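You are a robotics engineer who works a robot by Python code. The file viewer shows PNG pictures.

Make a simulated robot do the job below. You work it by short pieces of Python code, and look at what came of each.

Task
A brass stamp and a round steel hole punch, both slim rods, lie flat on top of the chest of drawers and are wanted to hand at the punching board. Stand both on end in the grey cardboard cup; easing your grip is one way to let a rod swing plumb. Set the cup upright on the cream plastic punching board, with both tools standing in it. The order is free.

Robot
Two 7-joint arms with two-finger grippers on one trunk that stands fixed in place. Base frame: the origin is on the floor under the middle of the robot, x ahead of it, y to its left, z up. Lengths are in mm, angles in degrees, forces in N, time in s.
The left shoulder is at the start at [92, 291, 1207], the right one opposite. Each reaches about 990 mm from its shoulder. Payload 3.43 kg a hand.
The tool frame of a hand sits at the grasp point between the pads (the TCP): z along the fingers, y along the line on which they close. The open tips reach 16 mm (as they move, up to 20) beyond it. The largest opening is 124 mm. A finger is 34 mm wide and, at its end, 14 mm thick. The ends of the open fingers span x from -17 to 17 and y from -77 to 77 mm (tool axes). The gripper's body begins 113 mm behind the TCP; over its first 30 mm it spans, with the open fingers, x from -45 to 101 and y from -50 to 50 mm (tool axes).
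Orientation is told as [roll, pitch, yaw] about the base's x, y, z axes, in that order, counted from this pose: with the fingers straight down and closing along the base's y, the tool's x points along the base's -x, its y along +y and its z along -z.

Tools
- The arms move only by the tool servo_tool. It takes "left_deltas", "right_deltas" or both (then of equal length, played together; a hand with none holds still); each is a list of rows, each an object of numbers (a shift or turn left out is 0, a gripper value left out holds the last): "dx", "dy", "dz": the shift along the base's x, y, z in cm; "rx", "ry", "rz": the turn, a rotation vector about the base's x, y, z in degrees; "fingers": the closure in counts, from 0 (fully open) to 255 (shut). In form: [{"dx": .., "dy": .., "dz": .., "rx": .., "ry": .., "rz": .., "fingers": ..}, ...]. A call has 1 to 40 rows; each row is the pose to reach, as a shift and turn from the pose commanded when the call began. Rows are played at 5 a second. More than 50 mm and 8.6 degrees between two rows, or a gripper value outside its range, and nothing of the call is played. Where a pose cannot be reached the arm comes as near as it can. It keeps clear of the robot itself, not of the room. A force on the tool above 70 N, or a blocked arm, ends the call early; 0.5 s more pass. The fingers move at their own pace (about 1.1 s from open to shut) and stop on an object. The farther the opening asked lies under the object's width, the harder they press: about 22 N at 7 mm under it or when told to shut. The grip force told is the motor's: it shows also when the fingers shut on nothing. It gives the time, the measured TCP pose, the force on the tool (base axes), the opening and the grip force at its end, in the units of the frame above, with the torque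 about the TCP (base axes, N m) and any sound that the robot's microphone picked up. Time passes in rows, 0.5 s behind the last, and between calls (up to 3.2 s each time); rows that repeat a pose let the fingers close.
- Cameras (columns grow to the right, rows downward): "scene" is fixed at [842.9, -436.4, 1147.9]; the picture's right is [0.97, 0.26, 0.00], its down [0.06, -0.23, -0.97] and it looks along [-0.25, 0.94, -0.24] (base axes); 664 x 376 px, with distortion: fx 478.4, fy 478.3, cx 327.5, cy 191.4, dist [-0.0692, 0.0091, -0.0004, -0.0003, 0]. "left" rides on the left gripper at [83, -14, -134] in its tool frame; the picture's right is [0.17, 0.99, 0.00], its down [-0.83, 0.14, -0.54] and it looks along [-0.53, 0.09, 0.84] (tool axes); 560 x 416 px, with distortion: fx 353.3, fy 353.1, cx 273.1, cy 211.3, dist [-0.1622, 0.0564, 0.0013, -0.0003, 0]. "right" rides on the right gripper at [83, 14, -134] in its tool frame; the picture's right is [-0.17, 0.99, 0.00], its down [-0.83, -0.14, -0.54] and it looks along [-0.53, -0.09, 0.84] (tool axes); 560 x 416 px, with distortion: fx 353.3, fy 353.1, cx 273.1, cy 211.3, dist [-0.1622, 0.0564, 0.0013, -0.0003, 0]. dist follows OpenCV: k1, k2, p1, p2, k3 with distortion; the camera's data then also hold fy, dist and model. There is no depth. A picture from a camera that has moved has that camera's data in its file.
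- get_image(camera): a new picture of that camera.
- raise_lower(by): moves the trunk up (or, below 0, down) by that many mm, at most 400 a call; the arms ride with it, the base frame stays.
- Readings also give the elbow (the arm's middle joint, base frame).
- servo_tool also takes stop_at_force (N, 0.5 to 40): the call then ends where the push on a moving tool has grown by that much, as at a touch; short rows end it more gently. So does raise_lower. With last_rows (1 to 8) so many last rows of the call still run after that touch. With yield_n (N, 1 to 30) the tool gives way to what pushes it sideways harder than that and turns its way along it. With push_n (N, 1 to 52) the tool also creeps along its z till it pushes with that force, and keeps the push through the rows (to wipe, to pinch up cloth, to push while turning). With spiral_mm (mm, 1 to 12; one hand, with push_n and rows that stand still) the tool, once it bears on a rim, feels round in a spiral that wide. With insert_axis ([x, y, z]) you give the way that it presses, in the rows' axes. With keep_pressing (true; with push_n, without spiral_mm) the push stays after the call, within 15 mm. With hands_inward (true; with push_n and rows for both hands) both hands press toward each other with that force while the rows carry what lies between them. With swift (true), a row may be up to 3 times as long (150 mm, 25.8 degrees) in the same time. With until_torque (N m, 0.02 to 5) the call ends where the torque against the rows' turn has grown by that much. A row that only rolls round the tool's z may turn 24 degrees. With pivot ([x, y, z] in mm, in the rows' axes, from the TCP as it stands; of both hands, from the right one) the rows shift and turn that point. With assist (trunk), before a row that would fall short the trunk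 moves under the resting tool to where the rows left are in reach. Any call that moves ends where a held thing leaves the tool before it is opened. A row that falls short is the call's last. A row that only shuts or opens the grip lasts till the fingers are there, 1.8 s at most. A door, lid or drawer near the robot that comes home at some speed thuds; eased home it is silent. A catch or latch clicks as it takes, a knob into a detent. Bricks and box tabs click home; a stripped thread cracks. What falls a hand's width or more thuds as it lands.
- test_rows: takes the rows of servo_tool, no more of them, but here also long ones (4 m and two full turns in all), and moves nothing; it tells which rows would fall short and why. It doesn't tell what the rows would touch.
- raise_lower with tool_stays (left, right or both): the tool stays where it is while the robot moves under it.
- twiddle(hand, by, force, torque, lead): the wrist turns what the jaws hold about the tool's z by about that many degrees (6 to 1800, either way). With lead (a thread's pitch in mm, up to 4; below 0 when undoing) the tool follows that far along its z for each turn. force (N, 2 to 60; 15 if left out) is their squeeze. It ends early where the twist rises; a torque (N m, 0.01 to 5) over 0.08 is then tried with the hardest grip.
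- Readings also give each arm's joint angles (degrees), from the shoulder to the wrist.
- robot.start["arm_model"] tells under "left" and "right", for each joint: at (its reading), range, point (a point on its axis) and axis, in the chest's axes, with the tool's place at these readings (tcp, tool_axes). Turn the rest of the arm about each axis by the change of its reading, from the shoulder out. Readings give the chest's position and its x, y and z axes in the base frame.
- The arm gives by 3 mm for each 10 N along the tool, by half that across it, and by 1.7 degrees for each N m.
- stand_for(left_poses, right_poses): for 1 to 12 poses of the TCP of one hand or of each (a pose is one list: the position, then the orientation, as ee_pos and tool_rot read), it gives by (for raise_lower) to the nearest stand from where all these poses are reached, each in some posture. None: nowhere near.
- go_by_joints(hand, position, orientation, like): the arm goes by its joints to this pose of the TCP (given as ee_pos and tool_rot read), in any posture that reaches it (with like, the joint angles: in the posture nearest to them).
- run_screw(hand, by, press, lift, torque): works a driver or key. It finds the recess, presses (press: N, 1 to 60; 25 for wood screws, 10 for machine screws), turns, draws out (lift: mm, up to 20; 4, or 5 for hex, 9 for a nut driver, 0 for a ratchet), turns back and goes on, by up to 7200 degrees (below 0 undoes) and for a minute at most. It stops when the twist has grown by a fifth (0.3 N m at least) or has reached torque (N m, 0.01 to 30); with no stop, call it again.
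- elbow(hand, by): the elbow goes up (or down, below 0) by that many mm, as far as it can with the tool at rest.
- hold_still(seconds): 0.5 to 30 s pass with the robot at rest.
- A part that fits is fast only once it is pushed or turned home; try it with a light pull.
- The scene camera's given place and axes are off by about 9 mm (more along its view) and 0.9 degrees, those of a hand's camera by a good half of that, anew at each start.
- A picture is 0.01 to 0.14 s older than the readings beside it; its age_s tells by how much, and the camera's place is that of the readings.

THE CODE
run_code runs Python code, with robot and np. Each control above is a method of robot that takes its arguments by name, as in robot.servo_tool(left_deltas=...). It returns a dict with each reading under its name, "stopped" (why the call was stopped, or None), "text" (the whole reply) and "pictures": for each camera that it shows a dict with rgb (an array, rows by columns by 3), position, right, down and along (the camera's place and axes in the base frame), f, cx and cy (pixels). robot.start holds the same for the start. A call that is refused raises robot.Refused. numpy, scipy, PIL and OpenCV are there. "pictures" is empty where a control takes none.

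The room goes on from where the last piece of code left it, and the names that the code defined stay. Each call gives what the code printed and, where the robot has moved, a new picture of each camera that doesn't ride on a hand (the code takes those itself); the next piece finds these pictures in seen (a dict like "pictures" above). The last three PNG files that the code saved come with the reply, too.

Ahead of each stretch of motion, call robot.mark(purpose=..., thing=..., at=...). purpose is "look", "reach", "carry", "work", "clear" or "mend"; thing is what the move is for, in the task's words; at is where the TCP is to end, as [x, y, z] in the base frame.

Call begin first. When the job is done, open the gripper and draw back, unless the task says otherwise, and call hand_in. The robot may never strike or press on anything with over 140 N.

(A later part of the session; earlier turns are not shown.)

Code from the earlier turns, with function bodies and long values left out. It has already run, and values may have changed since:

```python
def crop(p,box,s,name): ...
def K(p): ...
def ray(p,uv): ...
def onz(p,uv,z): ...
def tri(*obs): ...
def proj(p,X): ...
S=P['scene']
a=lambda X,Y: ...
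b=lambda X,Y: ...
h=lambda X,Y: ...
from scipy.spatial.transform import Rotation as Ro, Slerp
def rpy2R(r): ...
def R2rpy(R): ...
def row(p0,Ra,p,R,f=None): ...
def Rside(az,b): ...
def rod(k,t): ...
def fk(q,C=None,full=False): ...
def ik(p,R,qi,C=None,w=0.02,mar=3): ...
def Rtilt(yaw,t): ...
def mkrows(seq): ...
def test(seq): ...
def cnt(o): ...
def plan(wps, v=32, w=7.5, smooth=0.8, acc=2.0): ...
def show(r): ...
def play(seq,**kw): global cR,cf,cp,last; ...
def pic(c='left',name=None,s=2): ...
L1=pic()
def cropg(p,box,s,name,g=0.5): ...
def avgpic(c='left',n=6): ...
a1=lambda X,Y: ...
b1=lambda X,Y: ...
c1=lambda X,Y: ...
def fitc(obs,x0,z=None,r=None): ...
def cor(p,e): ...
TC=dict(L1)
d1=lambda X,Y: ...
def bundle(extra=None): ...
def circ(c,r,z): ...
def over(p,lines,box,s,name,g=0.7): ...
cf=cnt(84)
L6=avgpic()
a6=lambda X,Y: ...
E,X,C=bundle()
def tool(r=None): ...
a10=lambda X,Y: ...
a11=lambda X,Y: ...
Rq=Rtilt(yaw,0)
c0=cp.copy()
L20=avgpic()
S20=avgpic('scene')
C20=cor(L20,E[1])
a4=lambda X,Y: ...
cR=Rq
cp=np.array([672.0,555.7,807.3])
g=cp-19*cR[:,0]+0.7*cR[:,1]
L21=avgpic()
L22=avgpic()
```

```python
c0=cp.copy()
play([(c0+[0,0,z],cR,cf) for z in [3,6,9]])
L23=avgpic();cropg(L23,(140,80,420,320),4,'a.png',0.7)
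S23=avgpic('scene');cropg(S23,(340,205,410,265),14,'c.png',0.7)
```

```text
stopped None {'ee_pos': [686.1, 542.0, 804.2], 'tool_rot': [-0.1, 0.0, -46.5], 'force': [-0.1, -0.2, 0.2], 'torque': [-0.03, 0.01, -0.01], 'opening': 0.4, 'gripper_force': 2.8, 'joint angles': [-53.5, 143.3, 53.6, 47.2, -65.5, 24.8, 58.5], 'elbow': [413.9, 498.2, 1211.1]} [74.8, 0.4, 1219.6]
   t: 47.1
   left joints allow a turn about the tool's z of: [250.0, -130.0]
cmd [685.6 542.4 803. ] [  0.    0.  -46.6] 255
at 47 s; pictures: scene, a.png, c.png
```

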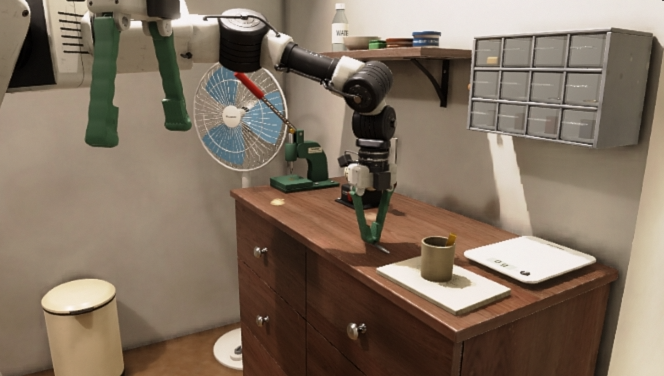

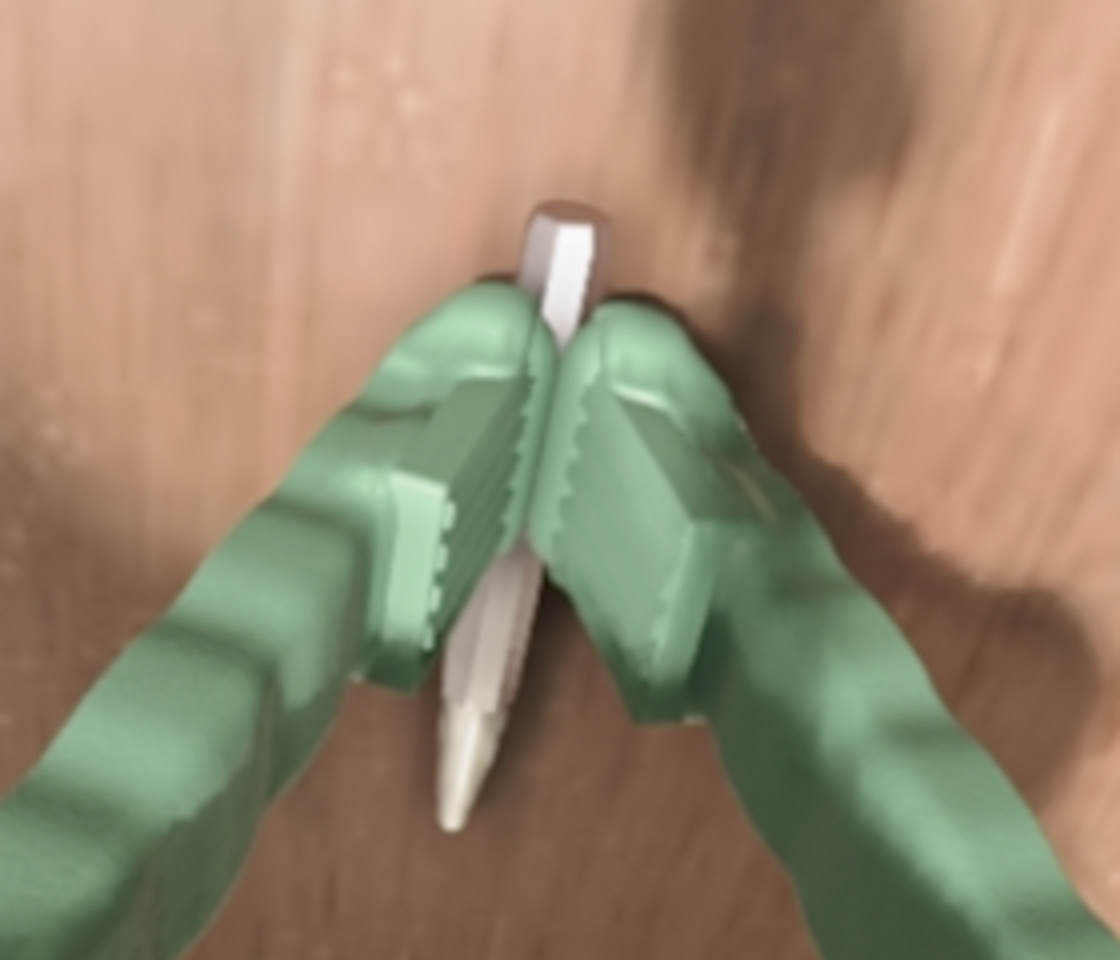

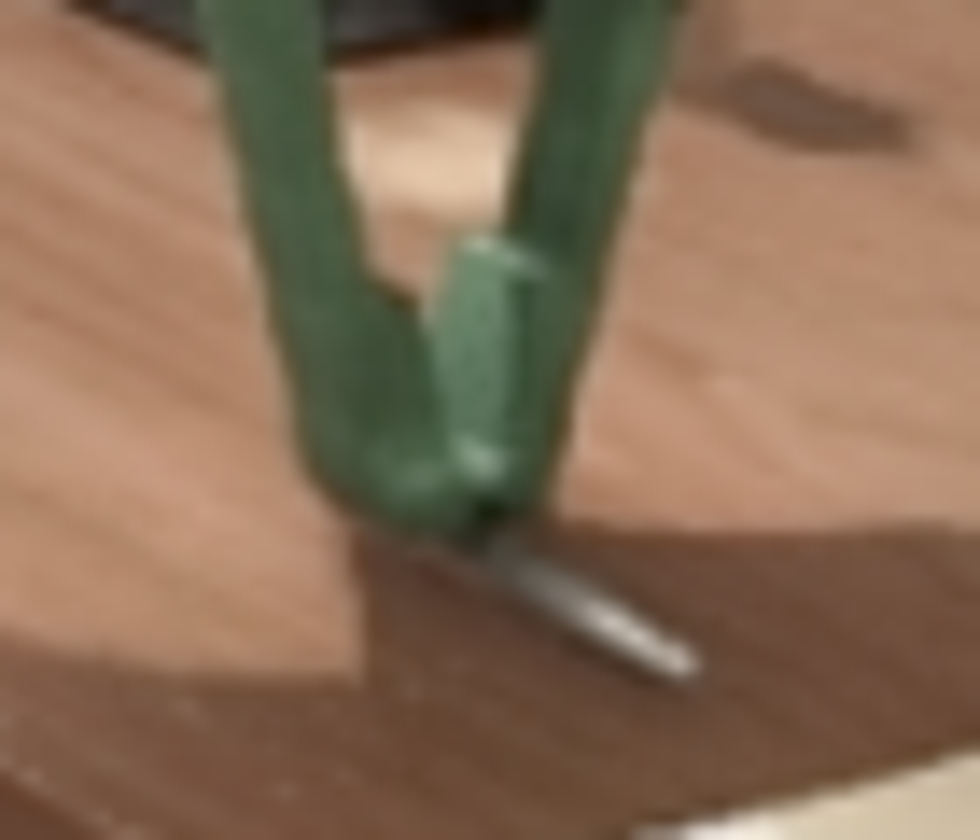

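```python
cropg(L23,(0,0,560,416),2,'a.png',0.7)
cropg(L6,(90,0,190,270),4,'b.png',0.8)
C6=cor(L6,E[1]);Cs=cor(S,E[0])
pts=[onz(C6,h(*q),777.5) for q in [(246,60),(252,250),(272,500)]]+[onz(cor(L1,E[1]),h(*q),777.5) for q in [(438,30),(405,250),(372,500),(350,680)]]+[onz(Cs,h(*q),777.5) for q in [(462,382),(916,668)]]
for q in pts: print(q,q[0]+q[1])
C23=cor(L23,E[1]);a5=lambda X,Y:(140+X/4-.5,80+Y/4-.5)
pb=onz(C23,a5(570,213),782.6);ptip=onz(C23,a5(451,829),782.6);print(pb,ptip,np.linalg.norm(pb-ptip))
cropg(S23,(300,215,400,300),11,'c.png',0.6)
```

```text
[517.7 566.5 777.5] 1084.2094500329358
[554.1 529.5 777.5] 1083.5506535905427
[620.3 463.8 777.5] 1084.0908929382363
[485.3 600.3 777.5] 1085.6186586879
[560.  527.  777.5] 1087.0676617614106
[691.5 396.7 777.5] 1088.1571252367569
[865.4 221.2 777.5] 1086.661285264248
[167.3 916.4 777.5] 1083.6626654835754
[873.8 206.9 777.5] 1080.635573722137
[668.2 559.1 782.6] [737.4 486.3 782.6] 100.47930685199705
at 47 s; pictures: a.png, b.png, c.png
```

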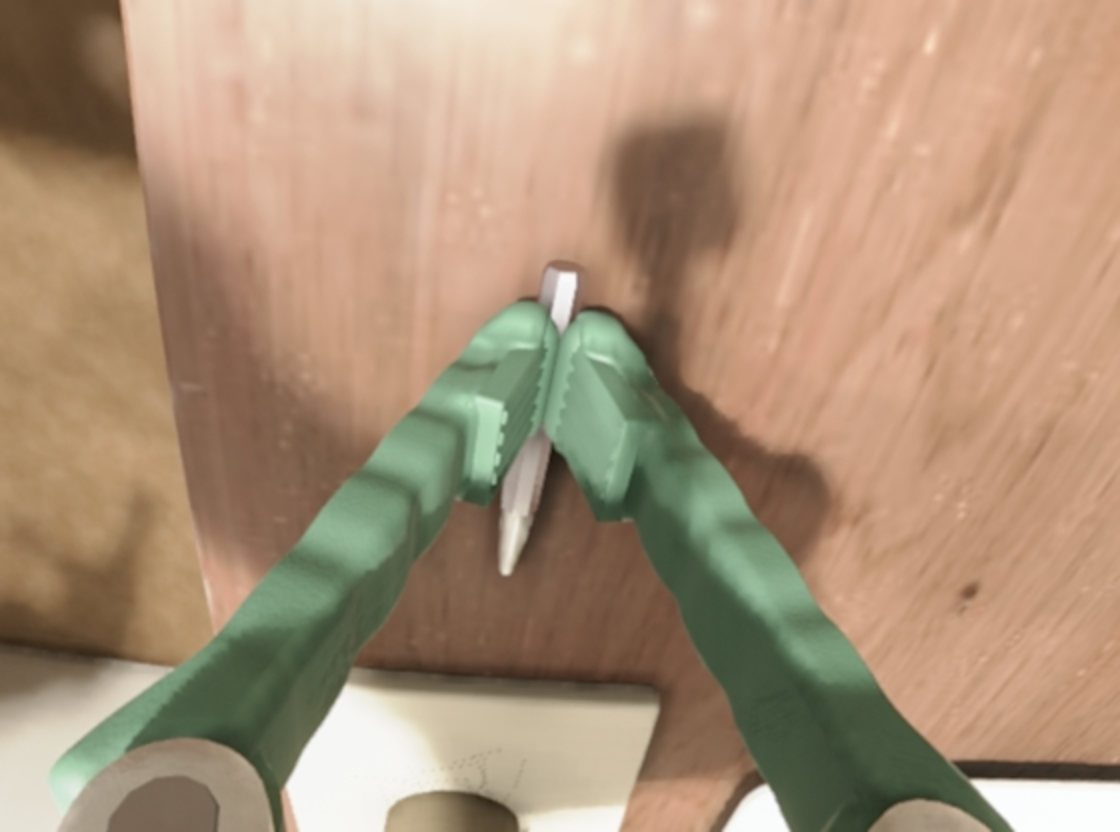

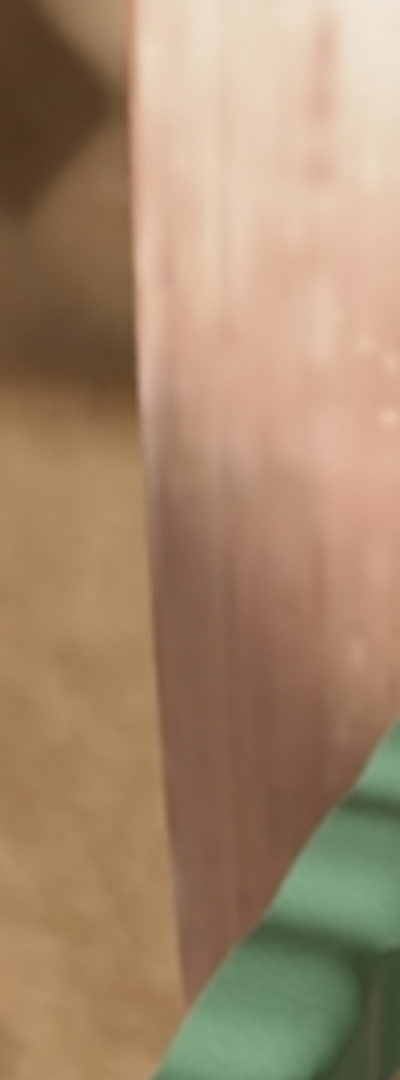

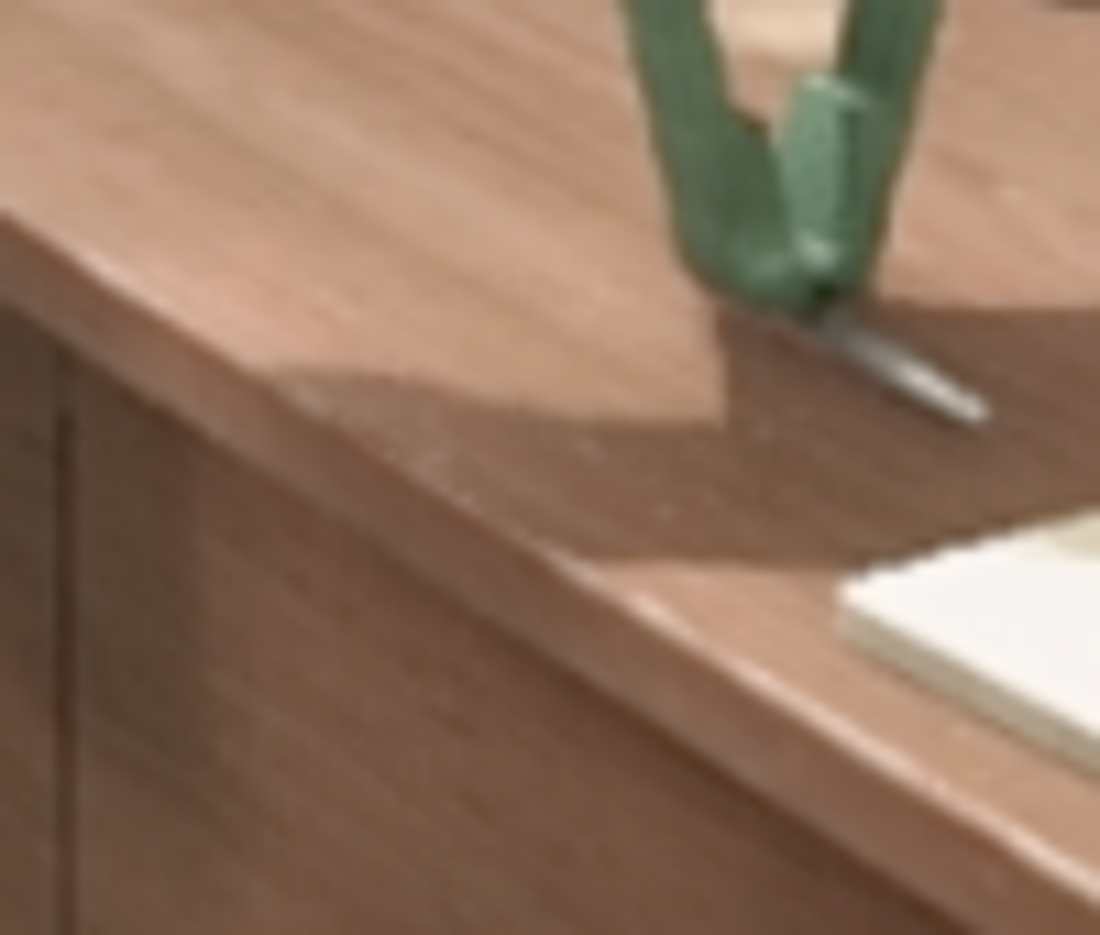

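```python
u=-cR[:,0];u[2]=0
gm=cp+22*u;gm[2]=798.5
Cc=gm+77*u
def arc(t,z=798.5):
    Rz=Ro.from_euler('z',t,degrees=True).as_matrix();p=Cc+Rz@(gm-Cc);p[2]=z;return p,Rz@Rq
seq=[(cp+[0,0,1],cR,cnt(12)),(cp+10*u+[0,0,1],cR,cnt(18)),(cp+20*u,cR,cnt(18)),(gm,cR,cnt(18)),(gm,cR,cnt(10.7))]
ts=[2,6,11,17,23,29,35,41,47,52,56,58]
test(seq+[arc(t) for t in [20,40,60,80,91.6]]+[(arc(91.6,793)[0]-[28,28,0],arc(91.6)[1])])
print(arc(91.6)[0],arc(91.6)[0][:2].sum())
r=play(seq)
L24=avgpic();cropg(L24,(140,40,420,280),4,'a.png',0.7)
if 8.8<r['left_opening']<11.5:
    play([arc(t)+(cf,) for t in ts])
    L25=avgpic();cropg(L25,(140,40,420,280),4,'b.png',0.7)
```

```text
left hand would fall short: row 10 (row 10: joint 2 at its end (1 is at the shoulder); short by 5.0 mm and 3.0 degrees; another posture of the arm reaches the last pose; with assist the robot looks for a place from which the rows are in reach)
[699.2 416.  798.5] 1115.255016272693
stopped None {'ee_pos': [699.8, 528.6, 799.0], 'tool_rot': [-0.1, 0.0, -46.5], 'force': [0.2, 0.2, -0.5], 'torque': [0.01, -0.03, 0.03], 'opening': 11.1, 'gripper_force': 0.1, 'joint angles': [-57.6, 147.0, 60.8, 38.8, -70.3, 22.3, 53.3], 'elbow': [430.1, 478.2, 1192.4]} [74.9, 0.5, 1219.4]
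   t: 49.2
   left joints allow a turn about the tool's z of: [0.0, 0.0]
cmd [700.7 526.4 798.5] [  0.    0.  -46.6] 232.9959677419355
stopped None {'ee_pos': [679.1, 456.0, 799.3], 'tool_rot': [0.1, -0.2, 11.7], 'force': [-0.3, 0.0, -0.1], 'torque': [0.0, -0.03, 0.01], 'opening': 11.1, 'gripper_force': 0.0, 'joint angles': [-54.0, 143.0, 62.1, 61.3, -68.0, 14.3, 128.2], 'elbow': [413.7, 498.2, 1215.1]} [74.8, 0.5, 1219.7]
   t: 52.0
   left joints allow a turn about the tool's z of: [310.0, -50.0]
cmd [678.2 455.2 798.5] [ 0.   0.  11.4] 232.9959677419355
at 52 s; pictures: scene, a.png, b.png
```

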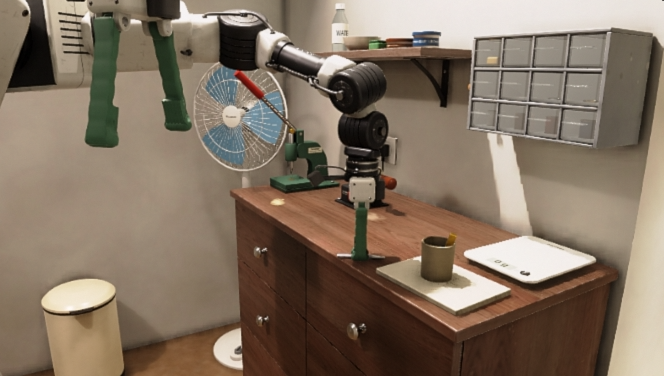

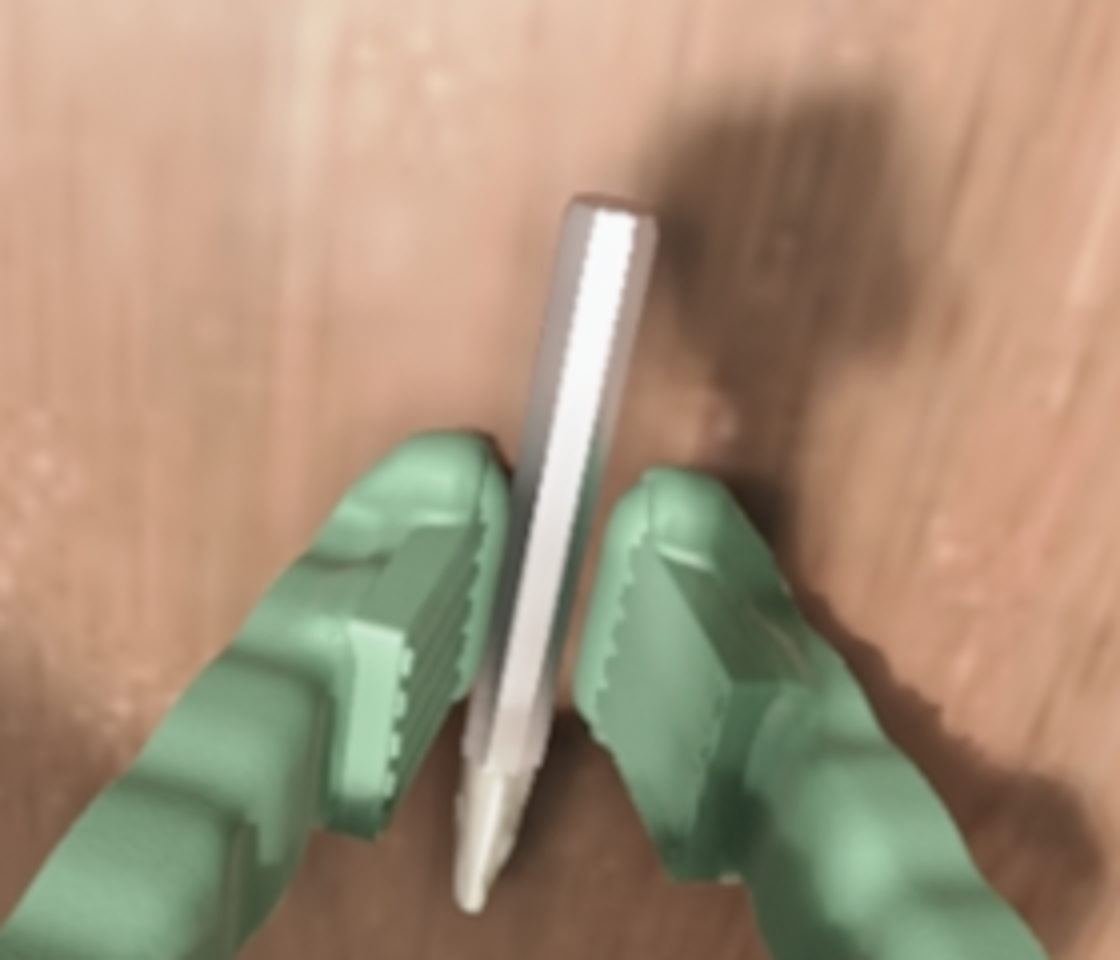

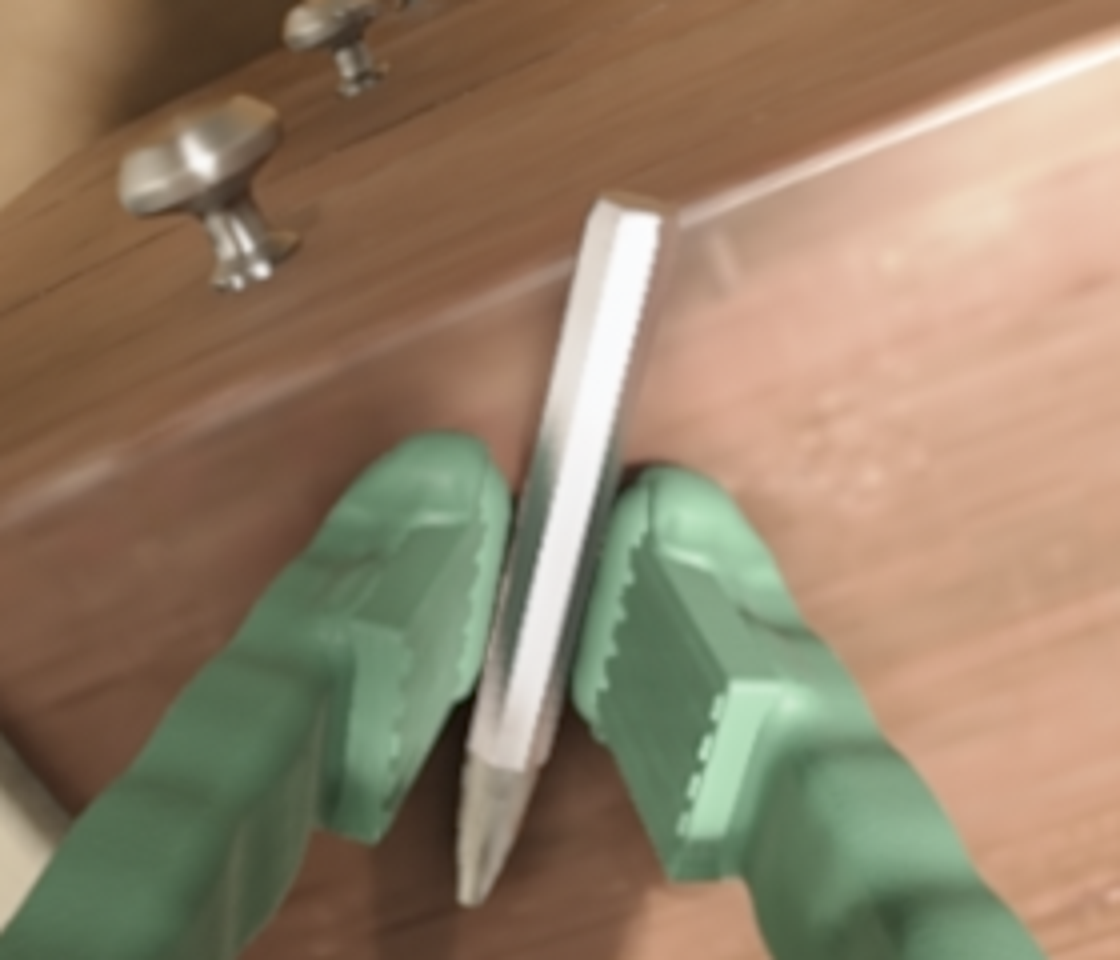

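```python
a7=lambda X,Y:(140+X/4-.5,40+Y/4-.5)
C25=cor(L25,E[1])
ed=[onz(C25,a7(*q),777) for q in [(60,480),(520,280),(720,203),(1000,85)]];print(ed,[q[:2].sum() for q in ed])
pb=onz(C25,a7(636,205),782.6);ptip=onz(C25,a7(472,903),782.6);print(pb,ptip,np.linalg.norm(pb-ptip),np.degrees(np.arctan2(*(ptip-pb)[1::-1])))
print('cam off',L25['position']-(cp+cR@[83,-14,-134]))
def arc2(t,r=104,z=798.5,p0=cp.copy(),Ra=cR.copy()):
    c=p0-r*Ra[:,0];Rz=Ro.from_euler('z',t,degrees=True).as_matrix();p=c+Rz@(p0-c);p[2]=z;return p,Rz@Ra
for t in [22,25,28]:
    p,R=arc2(t);bb=p+R@cR.T@(pb-cp);print(t,p,(p[:2].sum()-1085)/2**.5,(bb[:2].sum()-1085)/2**.5)
    test([arc2(t/2),arc2(t),(p+40*R[:,0],R),(p+40*R[:,0]-[0,0,6],R),(p+40*R[:,0]+[0,0,60],R)])
```

```text
[array([689.2, 396.7, 777. ]), array([646.1, 440.3, 777. ]), array([629.8, 457.4, 777. ]), array([606.4, 479.8, 777. ])] [np.float64(1085.9436512441478), np.float64(1086.3622353095018), np.float64(1087.2152915254972), np.float64(1086.1770278337806)]
[632.4 448.1 782.6] [729.7 465.6 782.6] 98.84263723326524 10.20725754563554
cam off [ 0.2 -0.  -0.4]
22 [693.3 418.5 798.5] 19.002304148694844 -25.947855058205338
every row is in reach
25 [696.4 414.1 798.5] 18.05130144314164 -27.428956163095148
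left hand would fall short: row 2 (row 2: joint 2 at its end (1 is at the shoulder); short by 3.0 mm and 2.0 degrees; another posture of the arm reaches the last pose; with assist the robot looks for a place from which the rows are in reach)
28 [699.8 409.8 798.5] 17.382180860457417 -28.50351692031124
left hand would fall short: row 2 (row 2: joint 2 at its end (1 is at the shoulder); short by 9.0 mm and 5.0 degrees; another posture of the arm reaches the last pose; with assist the robot looks for a place from which the rows are in reach)
at 52 s; pictures: scene
```

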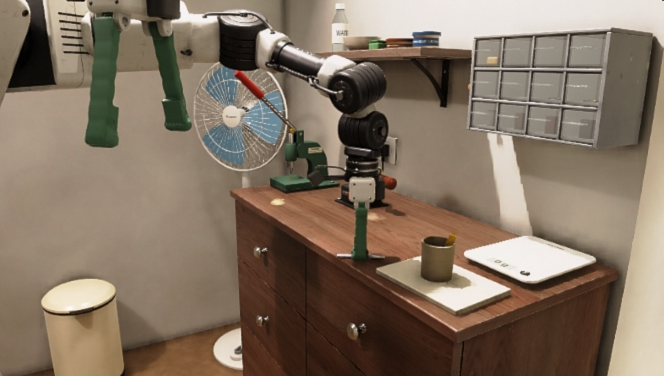

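```python
robot.mark(purpose='mend',thing='round steel hole punch',at=[693,418,798])
play([arc2(t,r=106)+(cf,) for t in [1.5,5,9,13,17,20,21.5,22]])
L26=avgpic();cropg(L26,(140,40,420,280),4,'b.png',0.7)
S26=avgpic('scene');cropg(S26,(325,225,405,285),12,'c.png',0.7)
```

```text
stopped None {'ee_pos': [695.6, 418.5, 799.3], 'tool_rot': [0.2, 0.0, 33.2], 'force': [-0.3, 0.2, 0.3], 'torque': [0.02, 0.06, 0.03], 'opening': 11.1, 'gripper_force': 0.1, 'joint angles': [-59.0, 146.7, 73.8, 55.9, -74.9, 8.2, 147.1], 'elbow': [431.6, 477.5, 1190.0]} [74.9, 0.6, 1219.2]
   t: 54.2
   left joints allow a turn about the tool's z of: [320.0, -30.0]
cmd [693.6 417.8 798.5] [ 0.   0.  33.4] 232.9959677419355
at 54 s; pictures: scene, b.png, c.png
```

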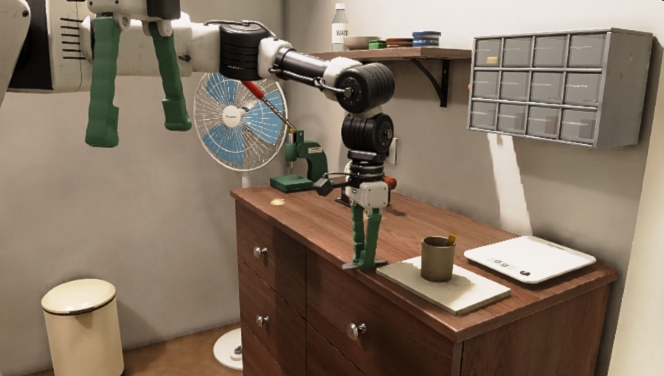

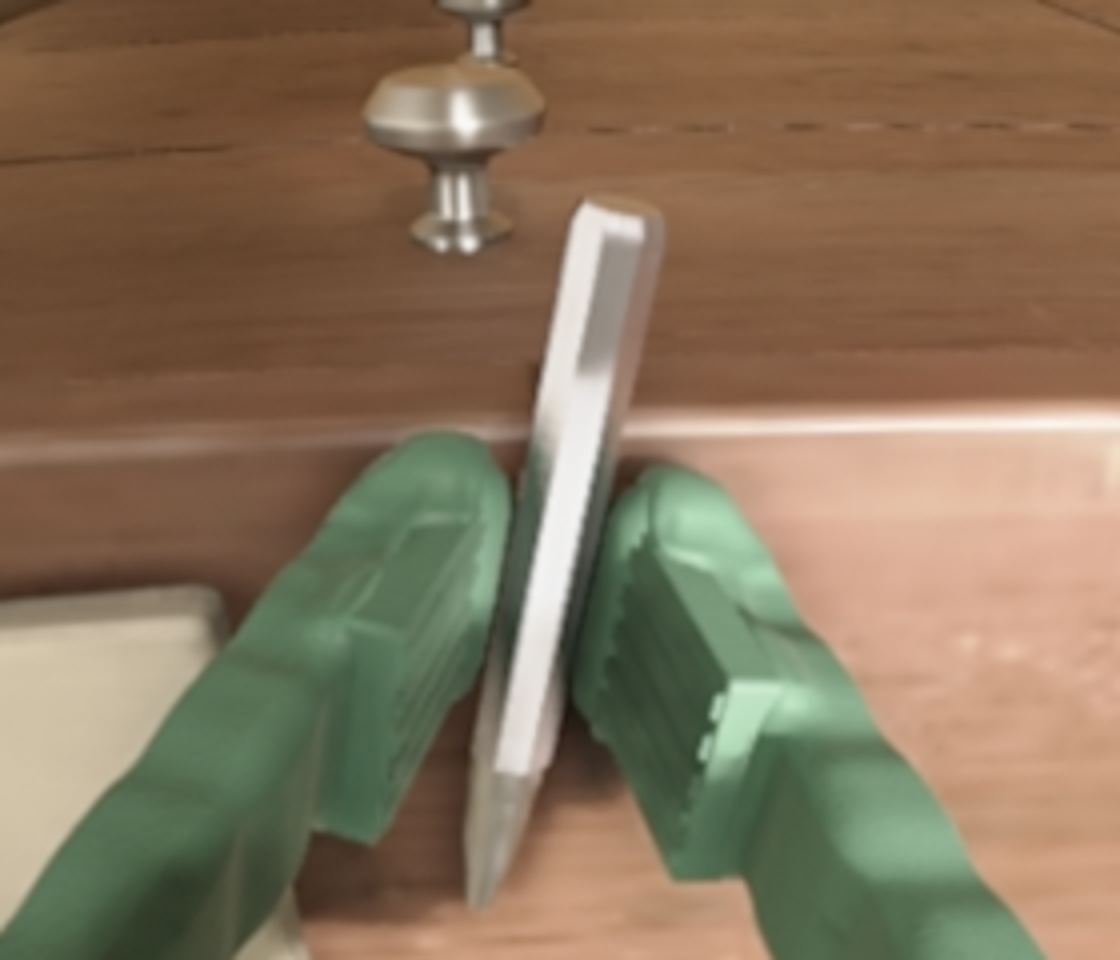

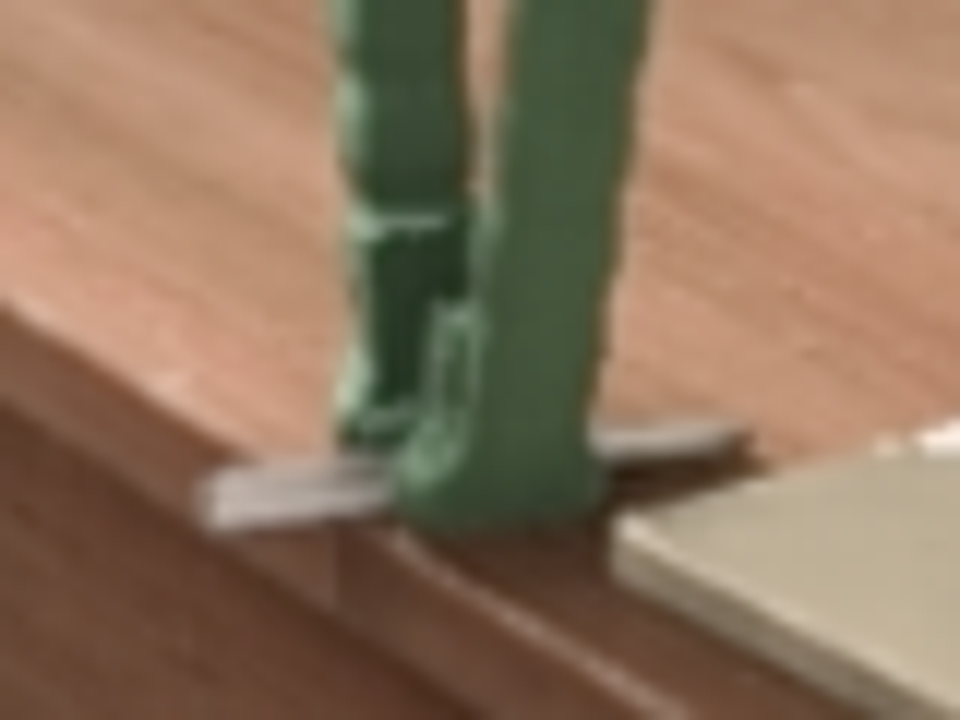

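```python
T=cor(TC,E[1])
ed=np.array([onz(T,a7(*q),22.5) for q in [(200,432),(380,424),(660,412),(900,408)]]);print(ed)
tb=onz(T,a7(620,207),16);tt_=onz(T,a7(479,907),16);print(tb,tt_)
k=np.polyfit(ed[:,1],ed[:,0],1);sh=max(np.polyval(k,[-14,14]))+17.5;print('shift',sh,'s',tb[0]-sh)
c0=cp.copy();xx=cR[:,0];g=c0+sh*xx
robot.mark(purpose='mend',thing='round steel hole punch',at=[float(g[0]),float(g[1]),793])
play([(c0+[0,0,.5],cR,cnt(17)),(c0+3*xx+[0,0,1],cR,cnt(20)),(c0+14*xx+[0,0,1],cR,cnt(20)),(c0+28*xx+[0,0,1],cR,cnt(20)),(g-2*xx,cR,cnt(20)),(g-[0,0,2.5],cR,cnt(20)),(g-[0,0,5.7],cR,cnt(20))])
L27=avgpic();cropg(L27,(140,100,420,340),4,'b.png',0.7)
S27=avgpic('scene');cropg(S27,(315,225,395,285),12,'c.png',0.7)
```

```text
[[  9.7 -43.5  22.5]
 [ 14.2 -22.2  22.5]
 [ 21.3  10.3  22.5]
 [ 27.   38.5  22.5]]
[45.9  0.2 16. ] [-53.3   0.1  16. ]
shift 39.41541755874697 s 6.440775713919436
stopped None {'ee_pos': [661.7, 396.3, 792.9], 'tool_rot': [0.2, -0.1, 33.3], 'force': [-1.0, -0.2, 2.1], 'torque': [0.03, 0.0, 0.03], 'opening': 20.0, 'gripper_force': 0.0, 'joint angles': [-55.0, 143.5, 65.9, 70.7, -69.1, 9.0, 158.8], 'elbow': [419.5, 495.0, 1207.6]} [74.7, 0.4, 1219.8]
   t: 56.2
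   left joints allow a turn about the tool's z of: [340.0, -20.0]
cmd [660.7 396.1 792.8] [ 0.   0.  33.4] 213.8709677419355
at 56 s; pictures: scene, b.png, c.png
```

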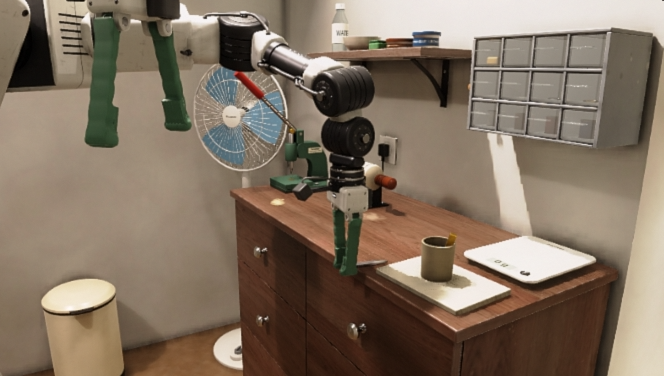

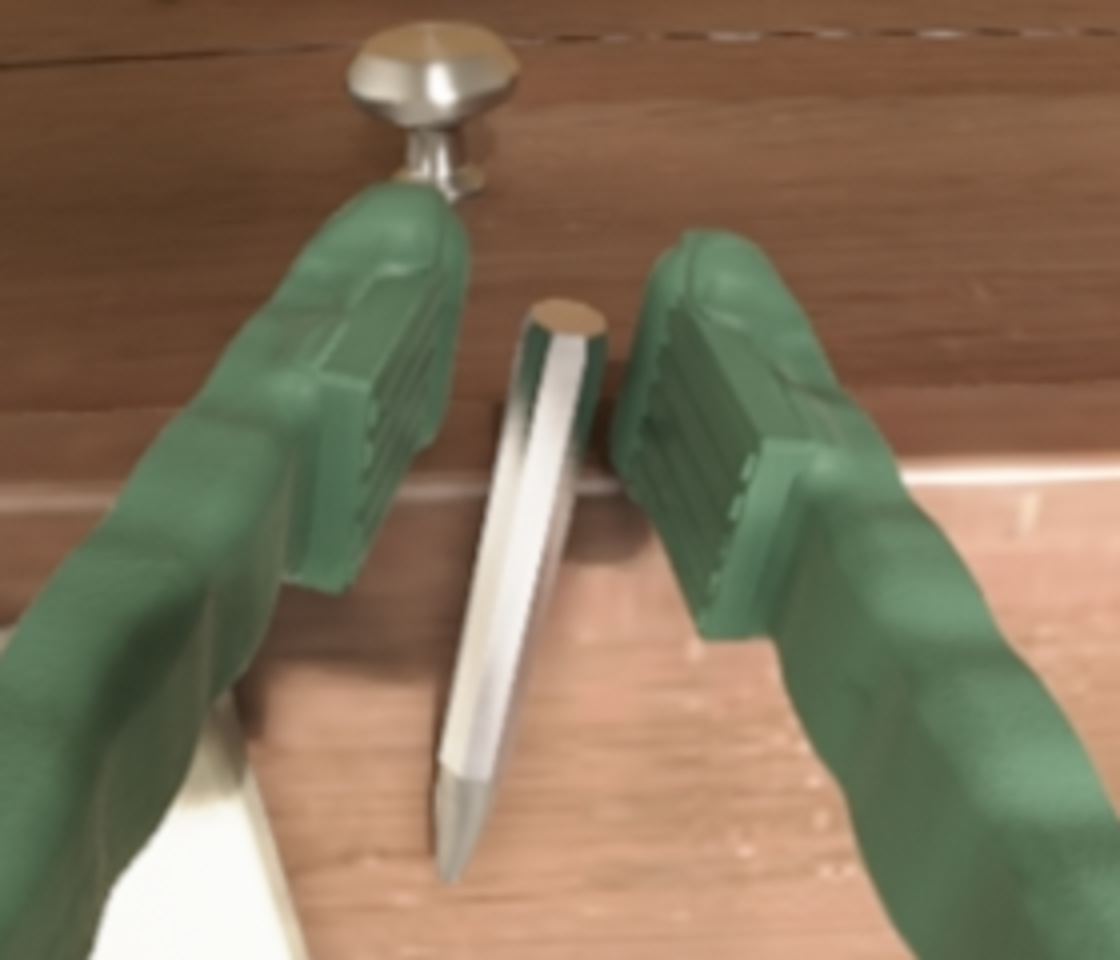

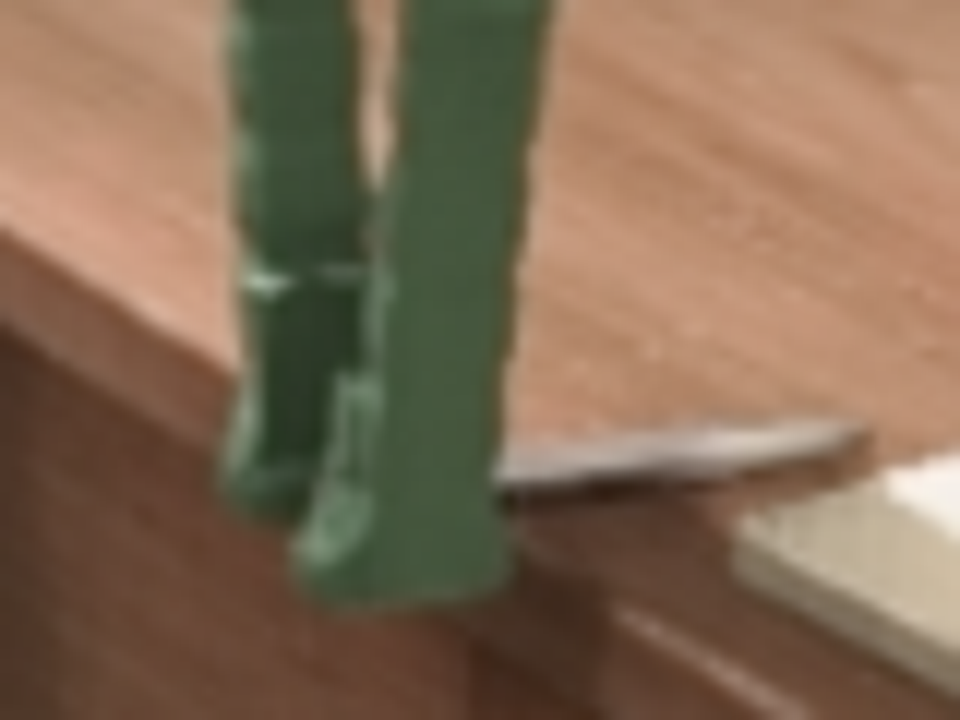

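```python
print([onz(T,a4(*q),10.5) for q in [(568,316),(538,450),(449,881)]])
c0=cp+1.6*cR[:,1]+0.8*cR[:,0]
play([(c0,cR,cnt(15)),(c0,cR,cnt(10)),(c0,cR,255)])
L28=avgpic();cropg(L28,(140,100,420,340),4,'b.png',0.7)
S28=avgpic('scene');cropg(S28,(315,225,395,285),12,'c.png',0.7)
```

```text
[array([ 6.6,  1.6, 10.5]), array([-12.2,   1.4,  10.5]), array([-93.3,   1.4,  10.5])]
stopped None {'ee_pos': [658.6, 398.9, 794.0], 'tool_rot': [0.2, -0.1, 33.3], 'force': [-0.3, -0.1, -0.5], 'mean force': [0.25, -0.36, 0.23], 'torque': [0.03, -0.01, 0.05], 'opening': 9.7, 'gripper_force': 22.2, 'joint angles': [-54.9, 143.1, 66.0, 71.4, -69.1, 8.8, 159.0], 'elbow': [414.8, 497.9, 1209.7]} [74.9, 0.5, 1219.7]
   t: 57.7
   left joints allow a turn about the tool's z of: [340.0, -20.0]
cmd [659.2 397.  792.8] [ 0.   0.  33.4] 255
at 58 s; pictures: scene, b.png, c.png
```

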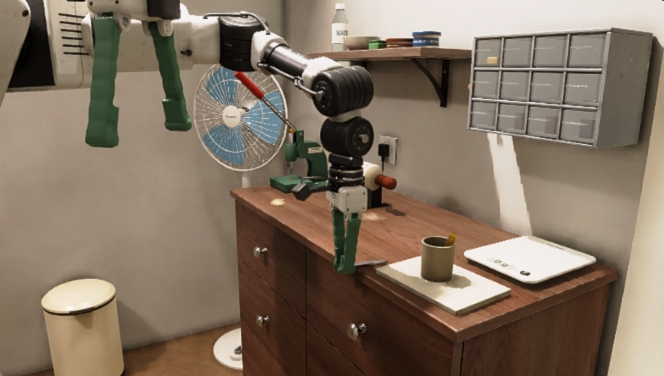

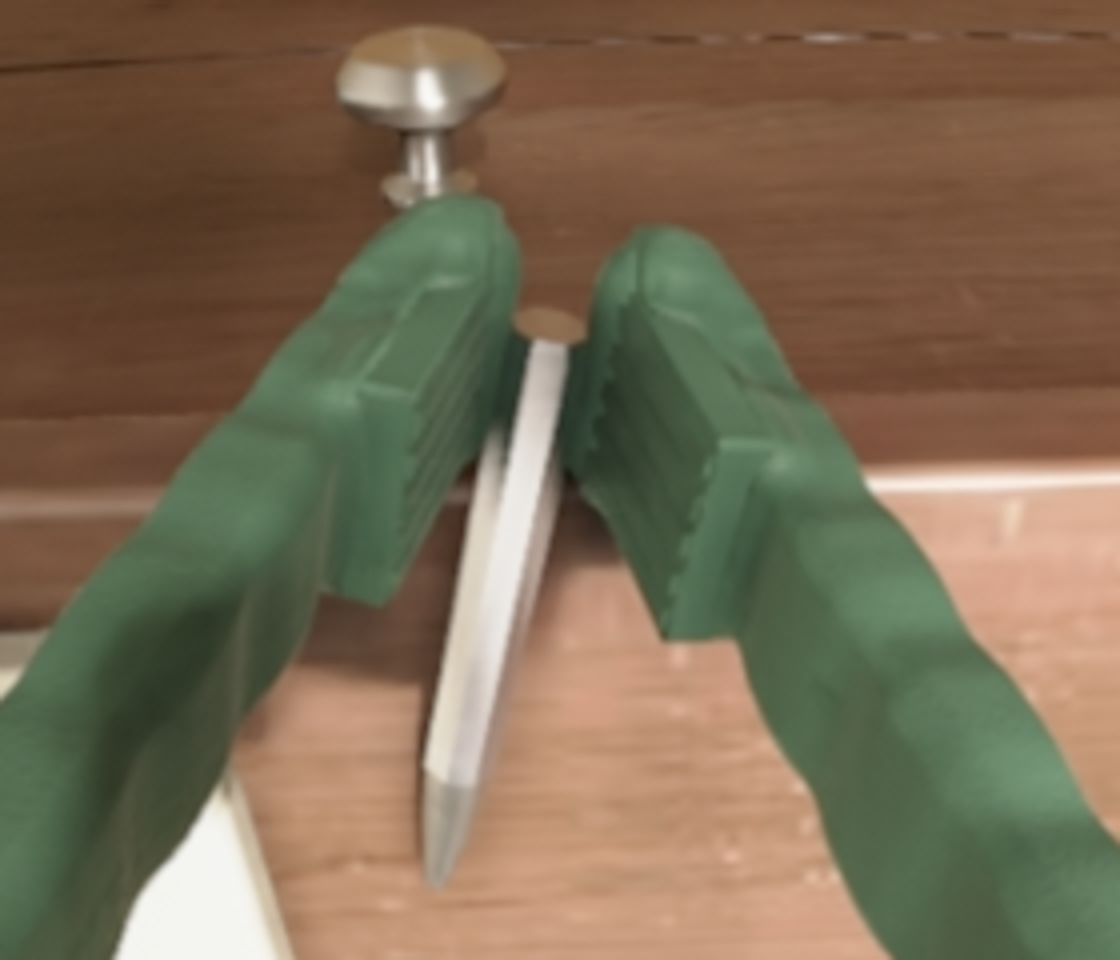

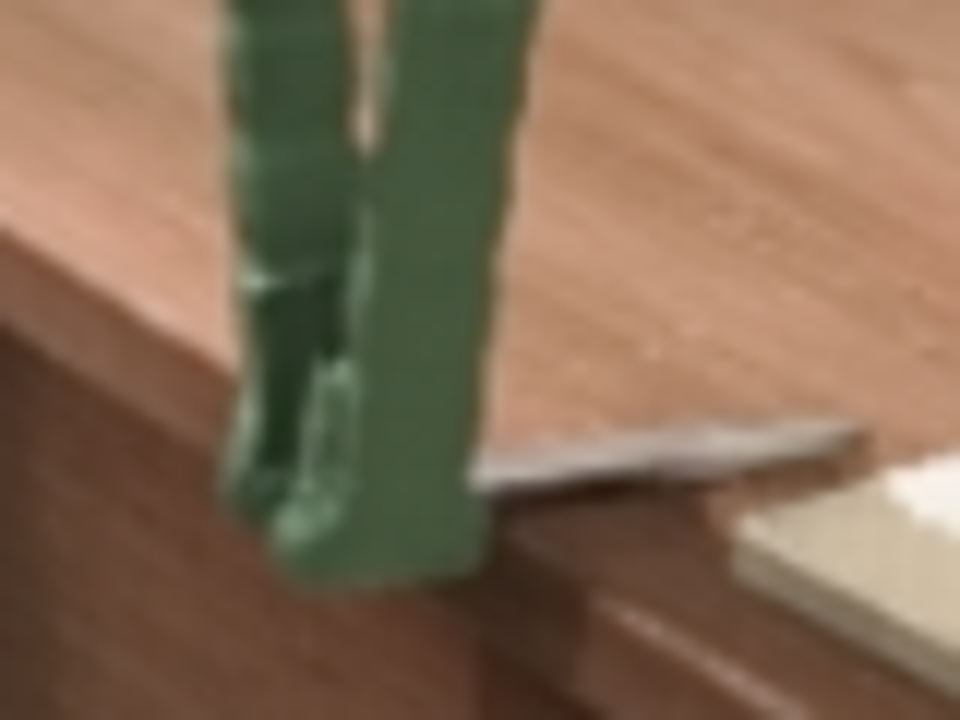

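```python
robot.mark(purpose='carry',thing='round steel hole punch',at=[816,360,886])
c0=cp.copy();n=np.array([.6,.8,0])
play([(c0+[0,0,3],cR,255),(c0+[0,0,8],cR,255),(c0+[0,0,12]+4*n,cR,255),(c0+[0,0,16]+14*n,cR,255),(c0+[0,0,19]+24*n,cR,255),(c0+[0,0,20]+28*n,cR,255)])
L29=avgpic();cropg(L29,(140,100,420,340),4,'b.png',0.7)
S29=avgpic('scene');cropg(S29,(320,215,470,295),8,'c.png',0.7)
```

```text
stopped None {'ee_pos': [676.6, 420.0, 812.4], 'tool_rot': [0.2, 0.0, 33.2], 'force': [0.0, -0.8, -0.7], 'torque': [-0.03, 0.0, 0.0], 'opening': 9.7, 'gripper_force': 22.2, 'joint angles': [-53.0, 143.9, 64.4, 65.8, -70.2, 12.4, 154.3], 'elbow': [418.6, 496.0, 1219.7]} [74.8, 0.6, 1219.7]
   t: 59.3
   left joints allow a turn about the tool's z of: [330.0, -20.0]
cmd [676.  419.4 812.8] [ 0.   0.  33.4] 255
at 59 s; pictures: scene, b.png, c.png
```

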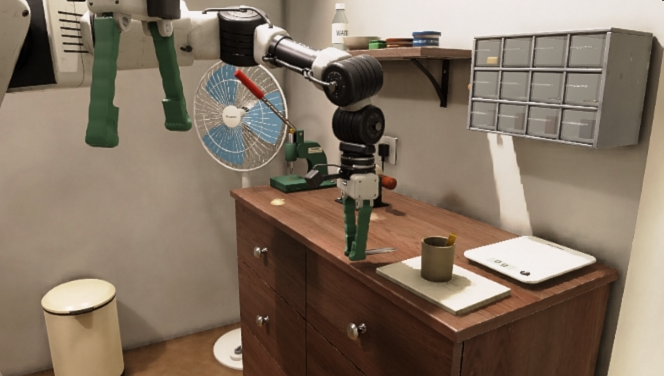

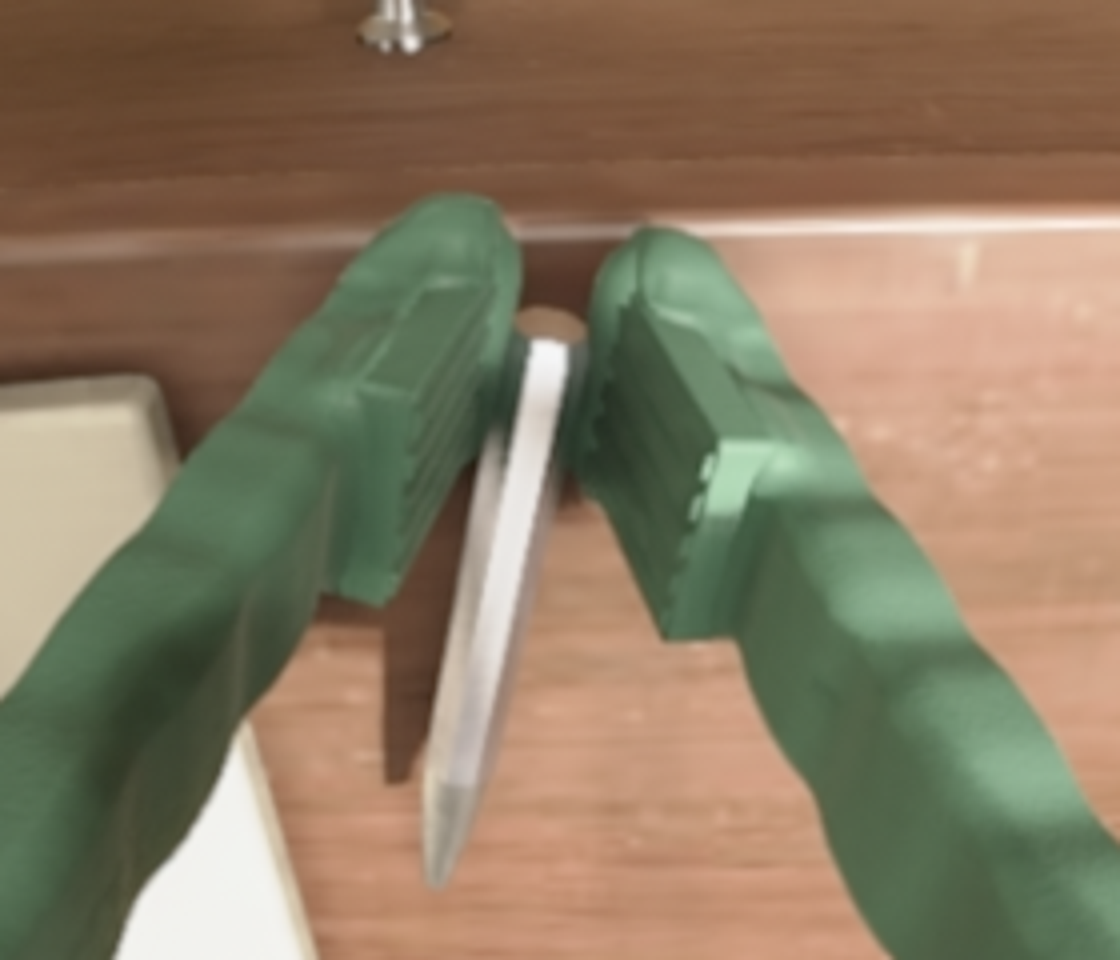

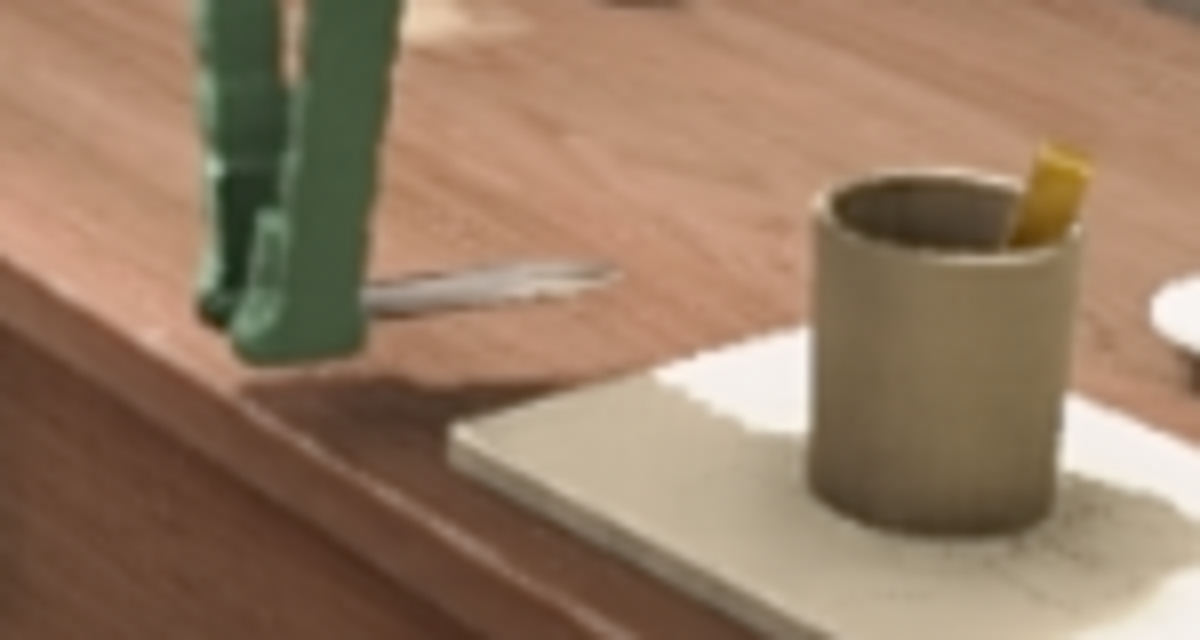

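```python
Rf=Ro.from_euler('x',7,degrees=True).as_matrix()@Rside(0,3)
tipT=np.array([-94,0,10.5]);fin=np.array([831,369.5,794])-Rf@tipT;print(fin)
Rm=Slerp([0,1],Ro.from_matrix([Rtilt(-35,0),Rf]))(0.2).as_matrix()
seq=plan([([680,436,870],Rtilt(12,0)),([715,455,935],Rm),(fin+[0,0,92],Rf)],v=22,w=7.3,smooth=1.5)
print(len(seq));test(seq+[(fin-[0,0,4],Rf,255)])
for p,R,f in seq[::3]+seq[-1:]: print(p,'tip',p+R@tipT,'cam',p+R@[105,-14,-134],'wrist',p+R@[0,0,-245])
rw=mkrows(seq);V=np.array([[r[k] for k in ['rx','ry','rz']] for r in rw]);print(np.linalg.norm(np.diff(V,axis=0),axis=1))
```

```text
[825.4 358.  887.7]
33
left hand would fall short: row 10, 11, 12, 13, 14, 15, 16, 17, 18, 19, 20, 21, 22, 23, 24, 25 (row 10: joint 2, 5 at its end (1 is at the shoulder); short by 9.0 mm and 7.0 degrees; another posture of the arm reaches the last pose; with assist the robot looks for a place from which the rows are in reach)
[676.3 420.8 817.4] tip [756.3 470.1 806.9] cam [594.3 353.7 951.4] wrist [ 676.4  420.6 1062.4]
[681.3 433.8 862.3] tip [773.1 453.9 851.9] cam [582.2 394.7 995.8] wrist [ 682.3  427.8 1107.2]
[690.4 441.6 889. ] tip [783.4 429.2 877. ] cam [ 584.3  426.8 1022.1] wrist [ 690.1  411.9 1132.2]
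[700.6 447.2 908.3] tip [783.5 404.9 891.2] cam [ 596.   454.2 1043.1] wrist [ 689.8  390.5 1146.4]
[711.4 451.4 926.7] tip [774.9 386.1 901.2] cam [ 614.9  476.1 1065.4] wrist [ 680.8  371.5 1156.3]
[726.5 444.5 939.2] tip [769.  369.4 900.5] cam [ 634.9  469.6 1081.2] wrist [ 662.6  334.6 1148.7]
[744.8 428.8 947.1] tip [770.  356.4 891.6] cam [ 650.2  443.3 1088.6] wrist [ 636.1  293.8 1120.2]
[763.4 412.5 954.6] tip [774.6 351.5 883.1] cam [ 662.6  417.4 1092.4] wrist [ 608.   274.3 1084.1]
[782.  396.1 962.1] tip [784.1 353.5 877.7] cam [ 673.2  394.8 1093.8] wrist [ 585.   278.  1047.4]
[800.6 379.8 969.7] tip [799.8 359.8 877.2] cam [ 683.   376.2 1093.5] wrist [ 572.9  302.3 1016.3]
[819.2 363.4 977.2] tip [822.1 367.3 882.7] cam [ 693.3  362.  1092.7] wrist [576.  341.4 996. ]
[825.4 358.  979.7] tip [831.  369.5 886. ] cam [ 697.1  358.3 1092.5] wrist [580.8 356.4 992.4]
[5.4 7.1 7.1 7.1 7.1 7.2 7.2 7.2 7.2 7.2 7.1 7.1 7.  7.1 7.2 7.4 7.5 7.5
 7.5 7.6 7.6 7.6 7.7 7.7 7.8 7.8 7.9 8.  8.1 8.3 6.3 2.1]
at 59 s; pictures: scene
```

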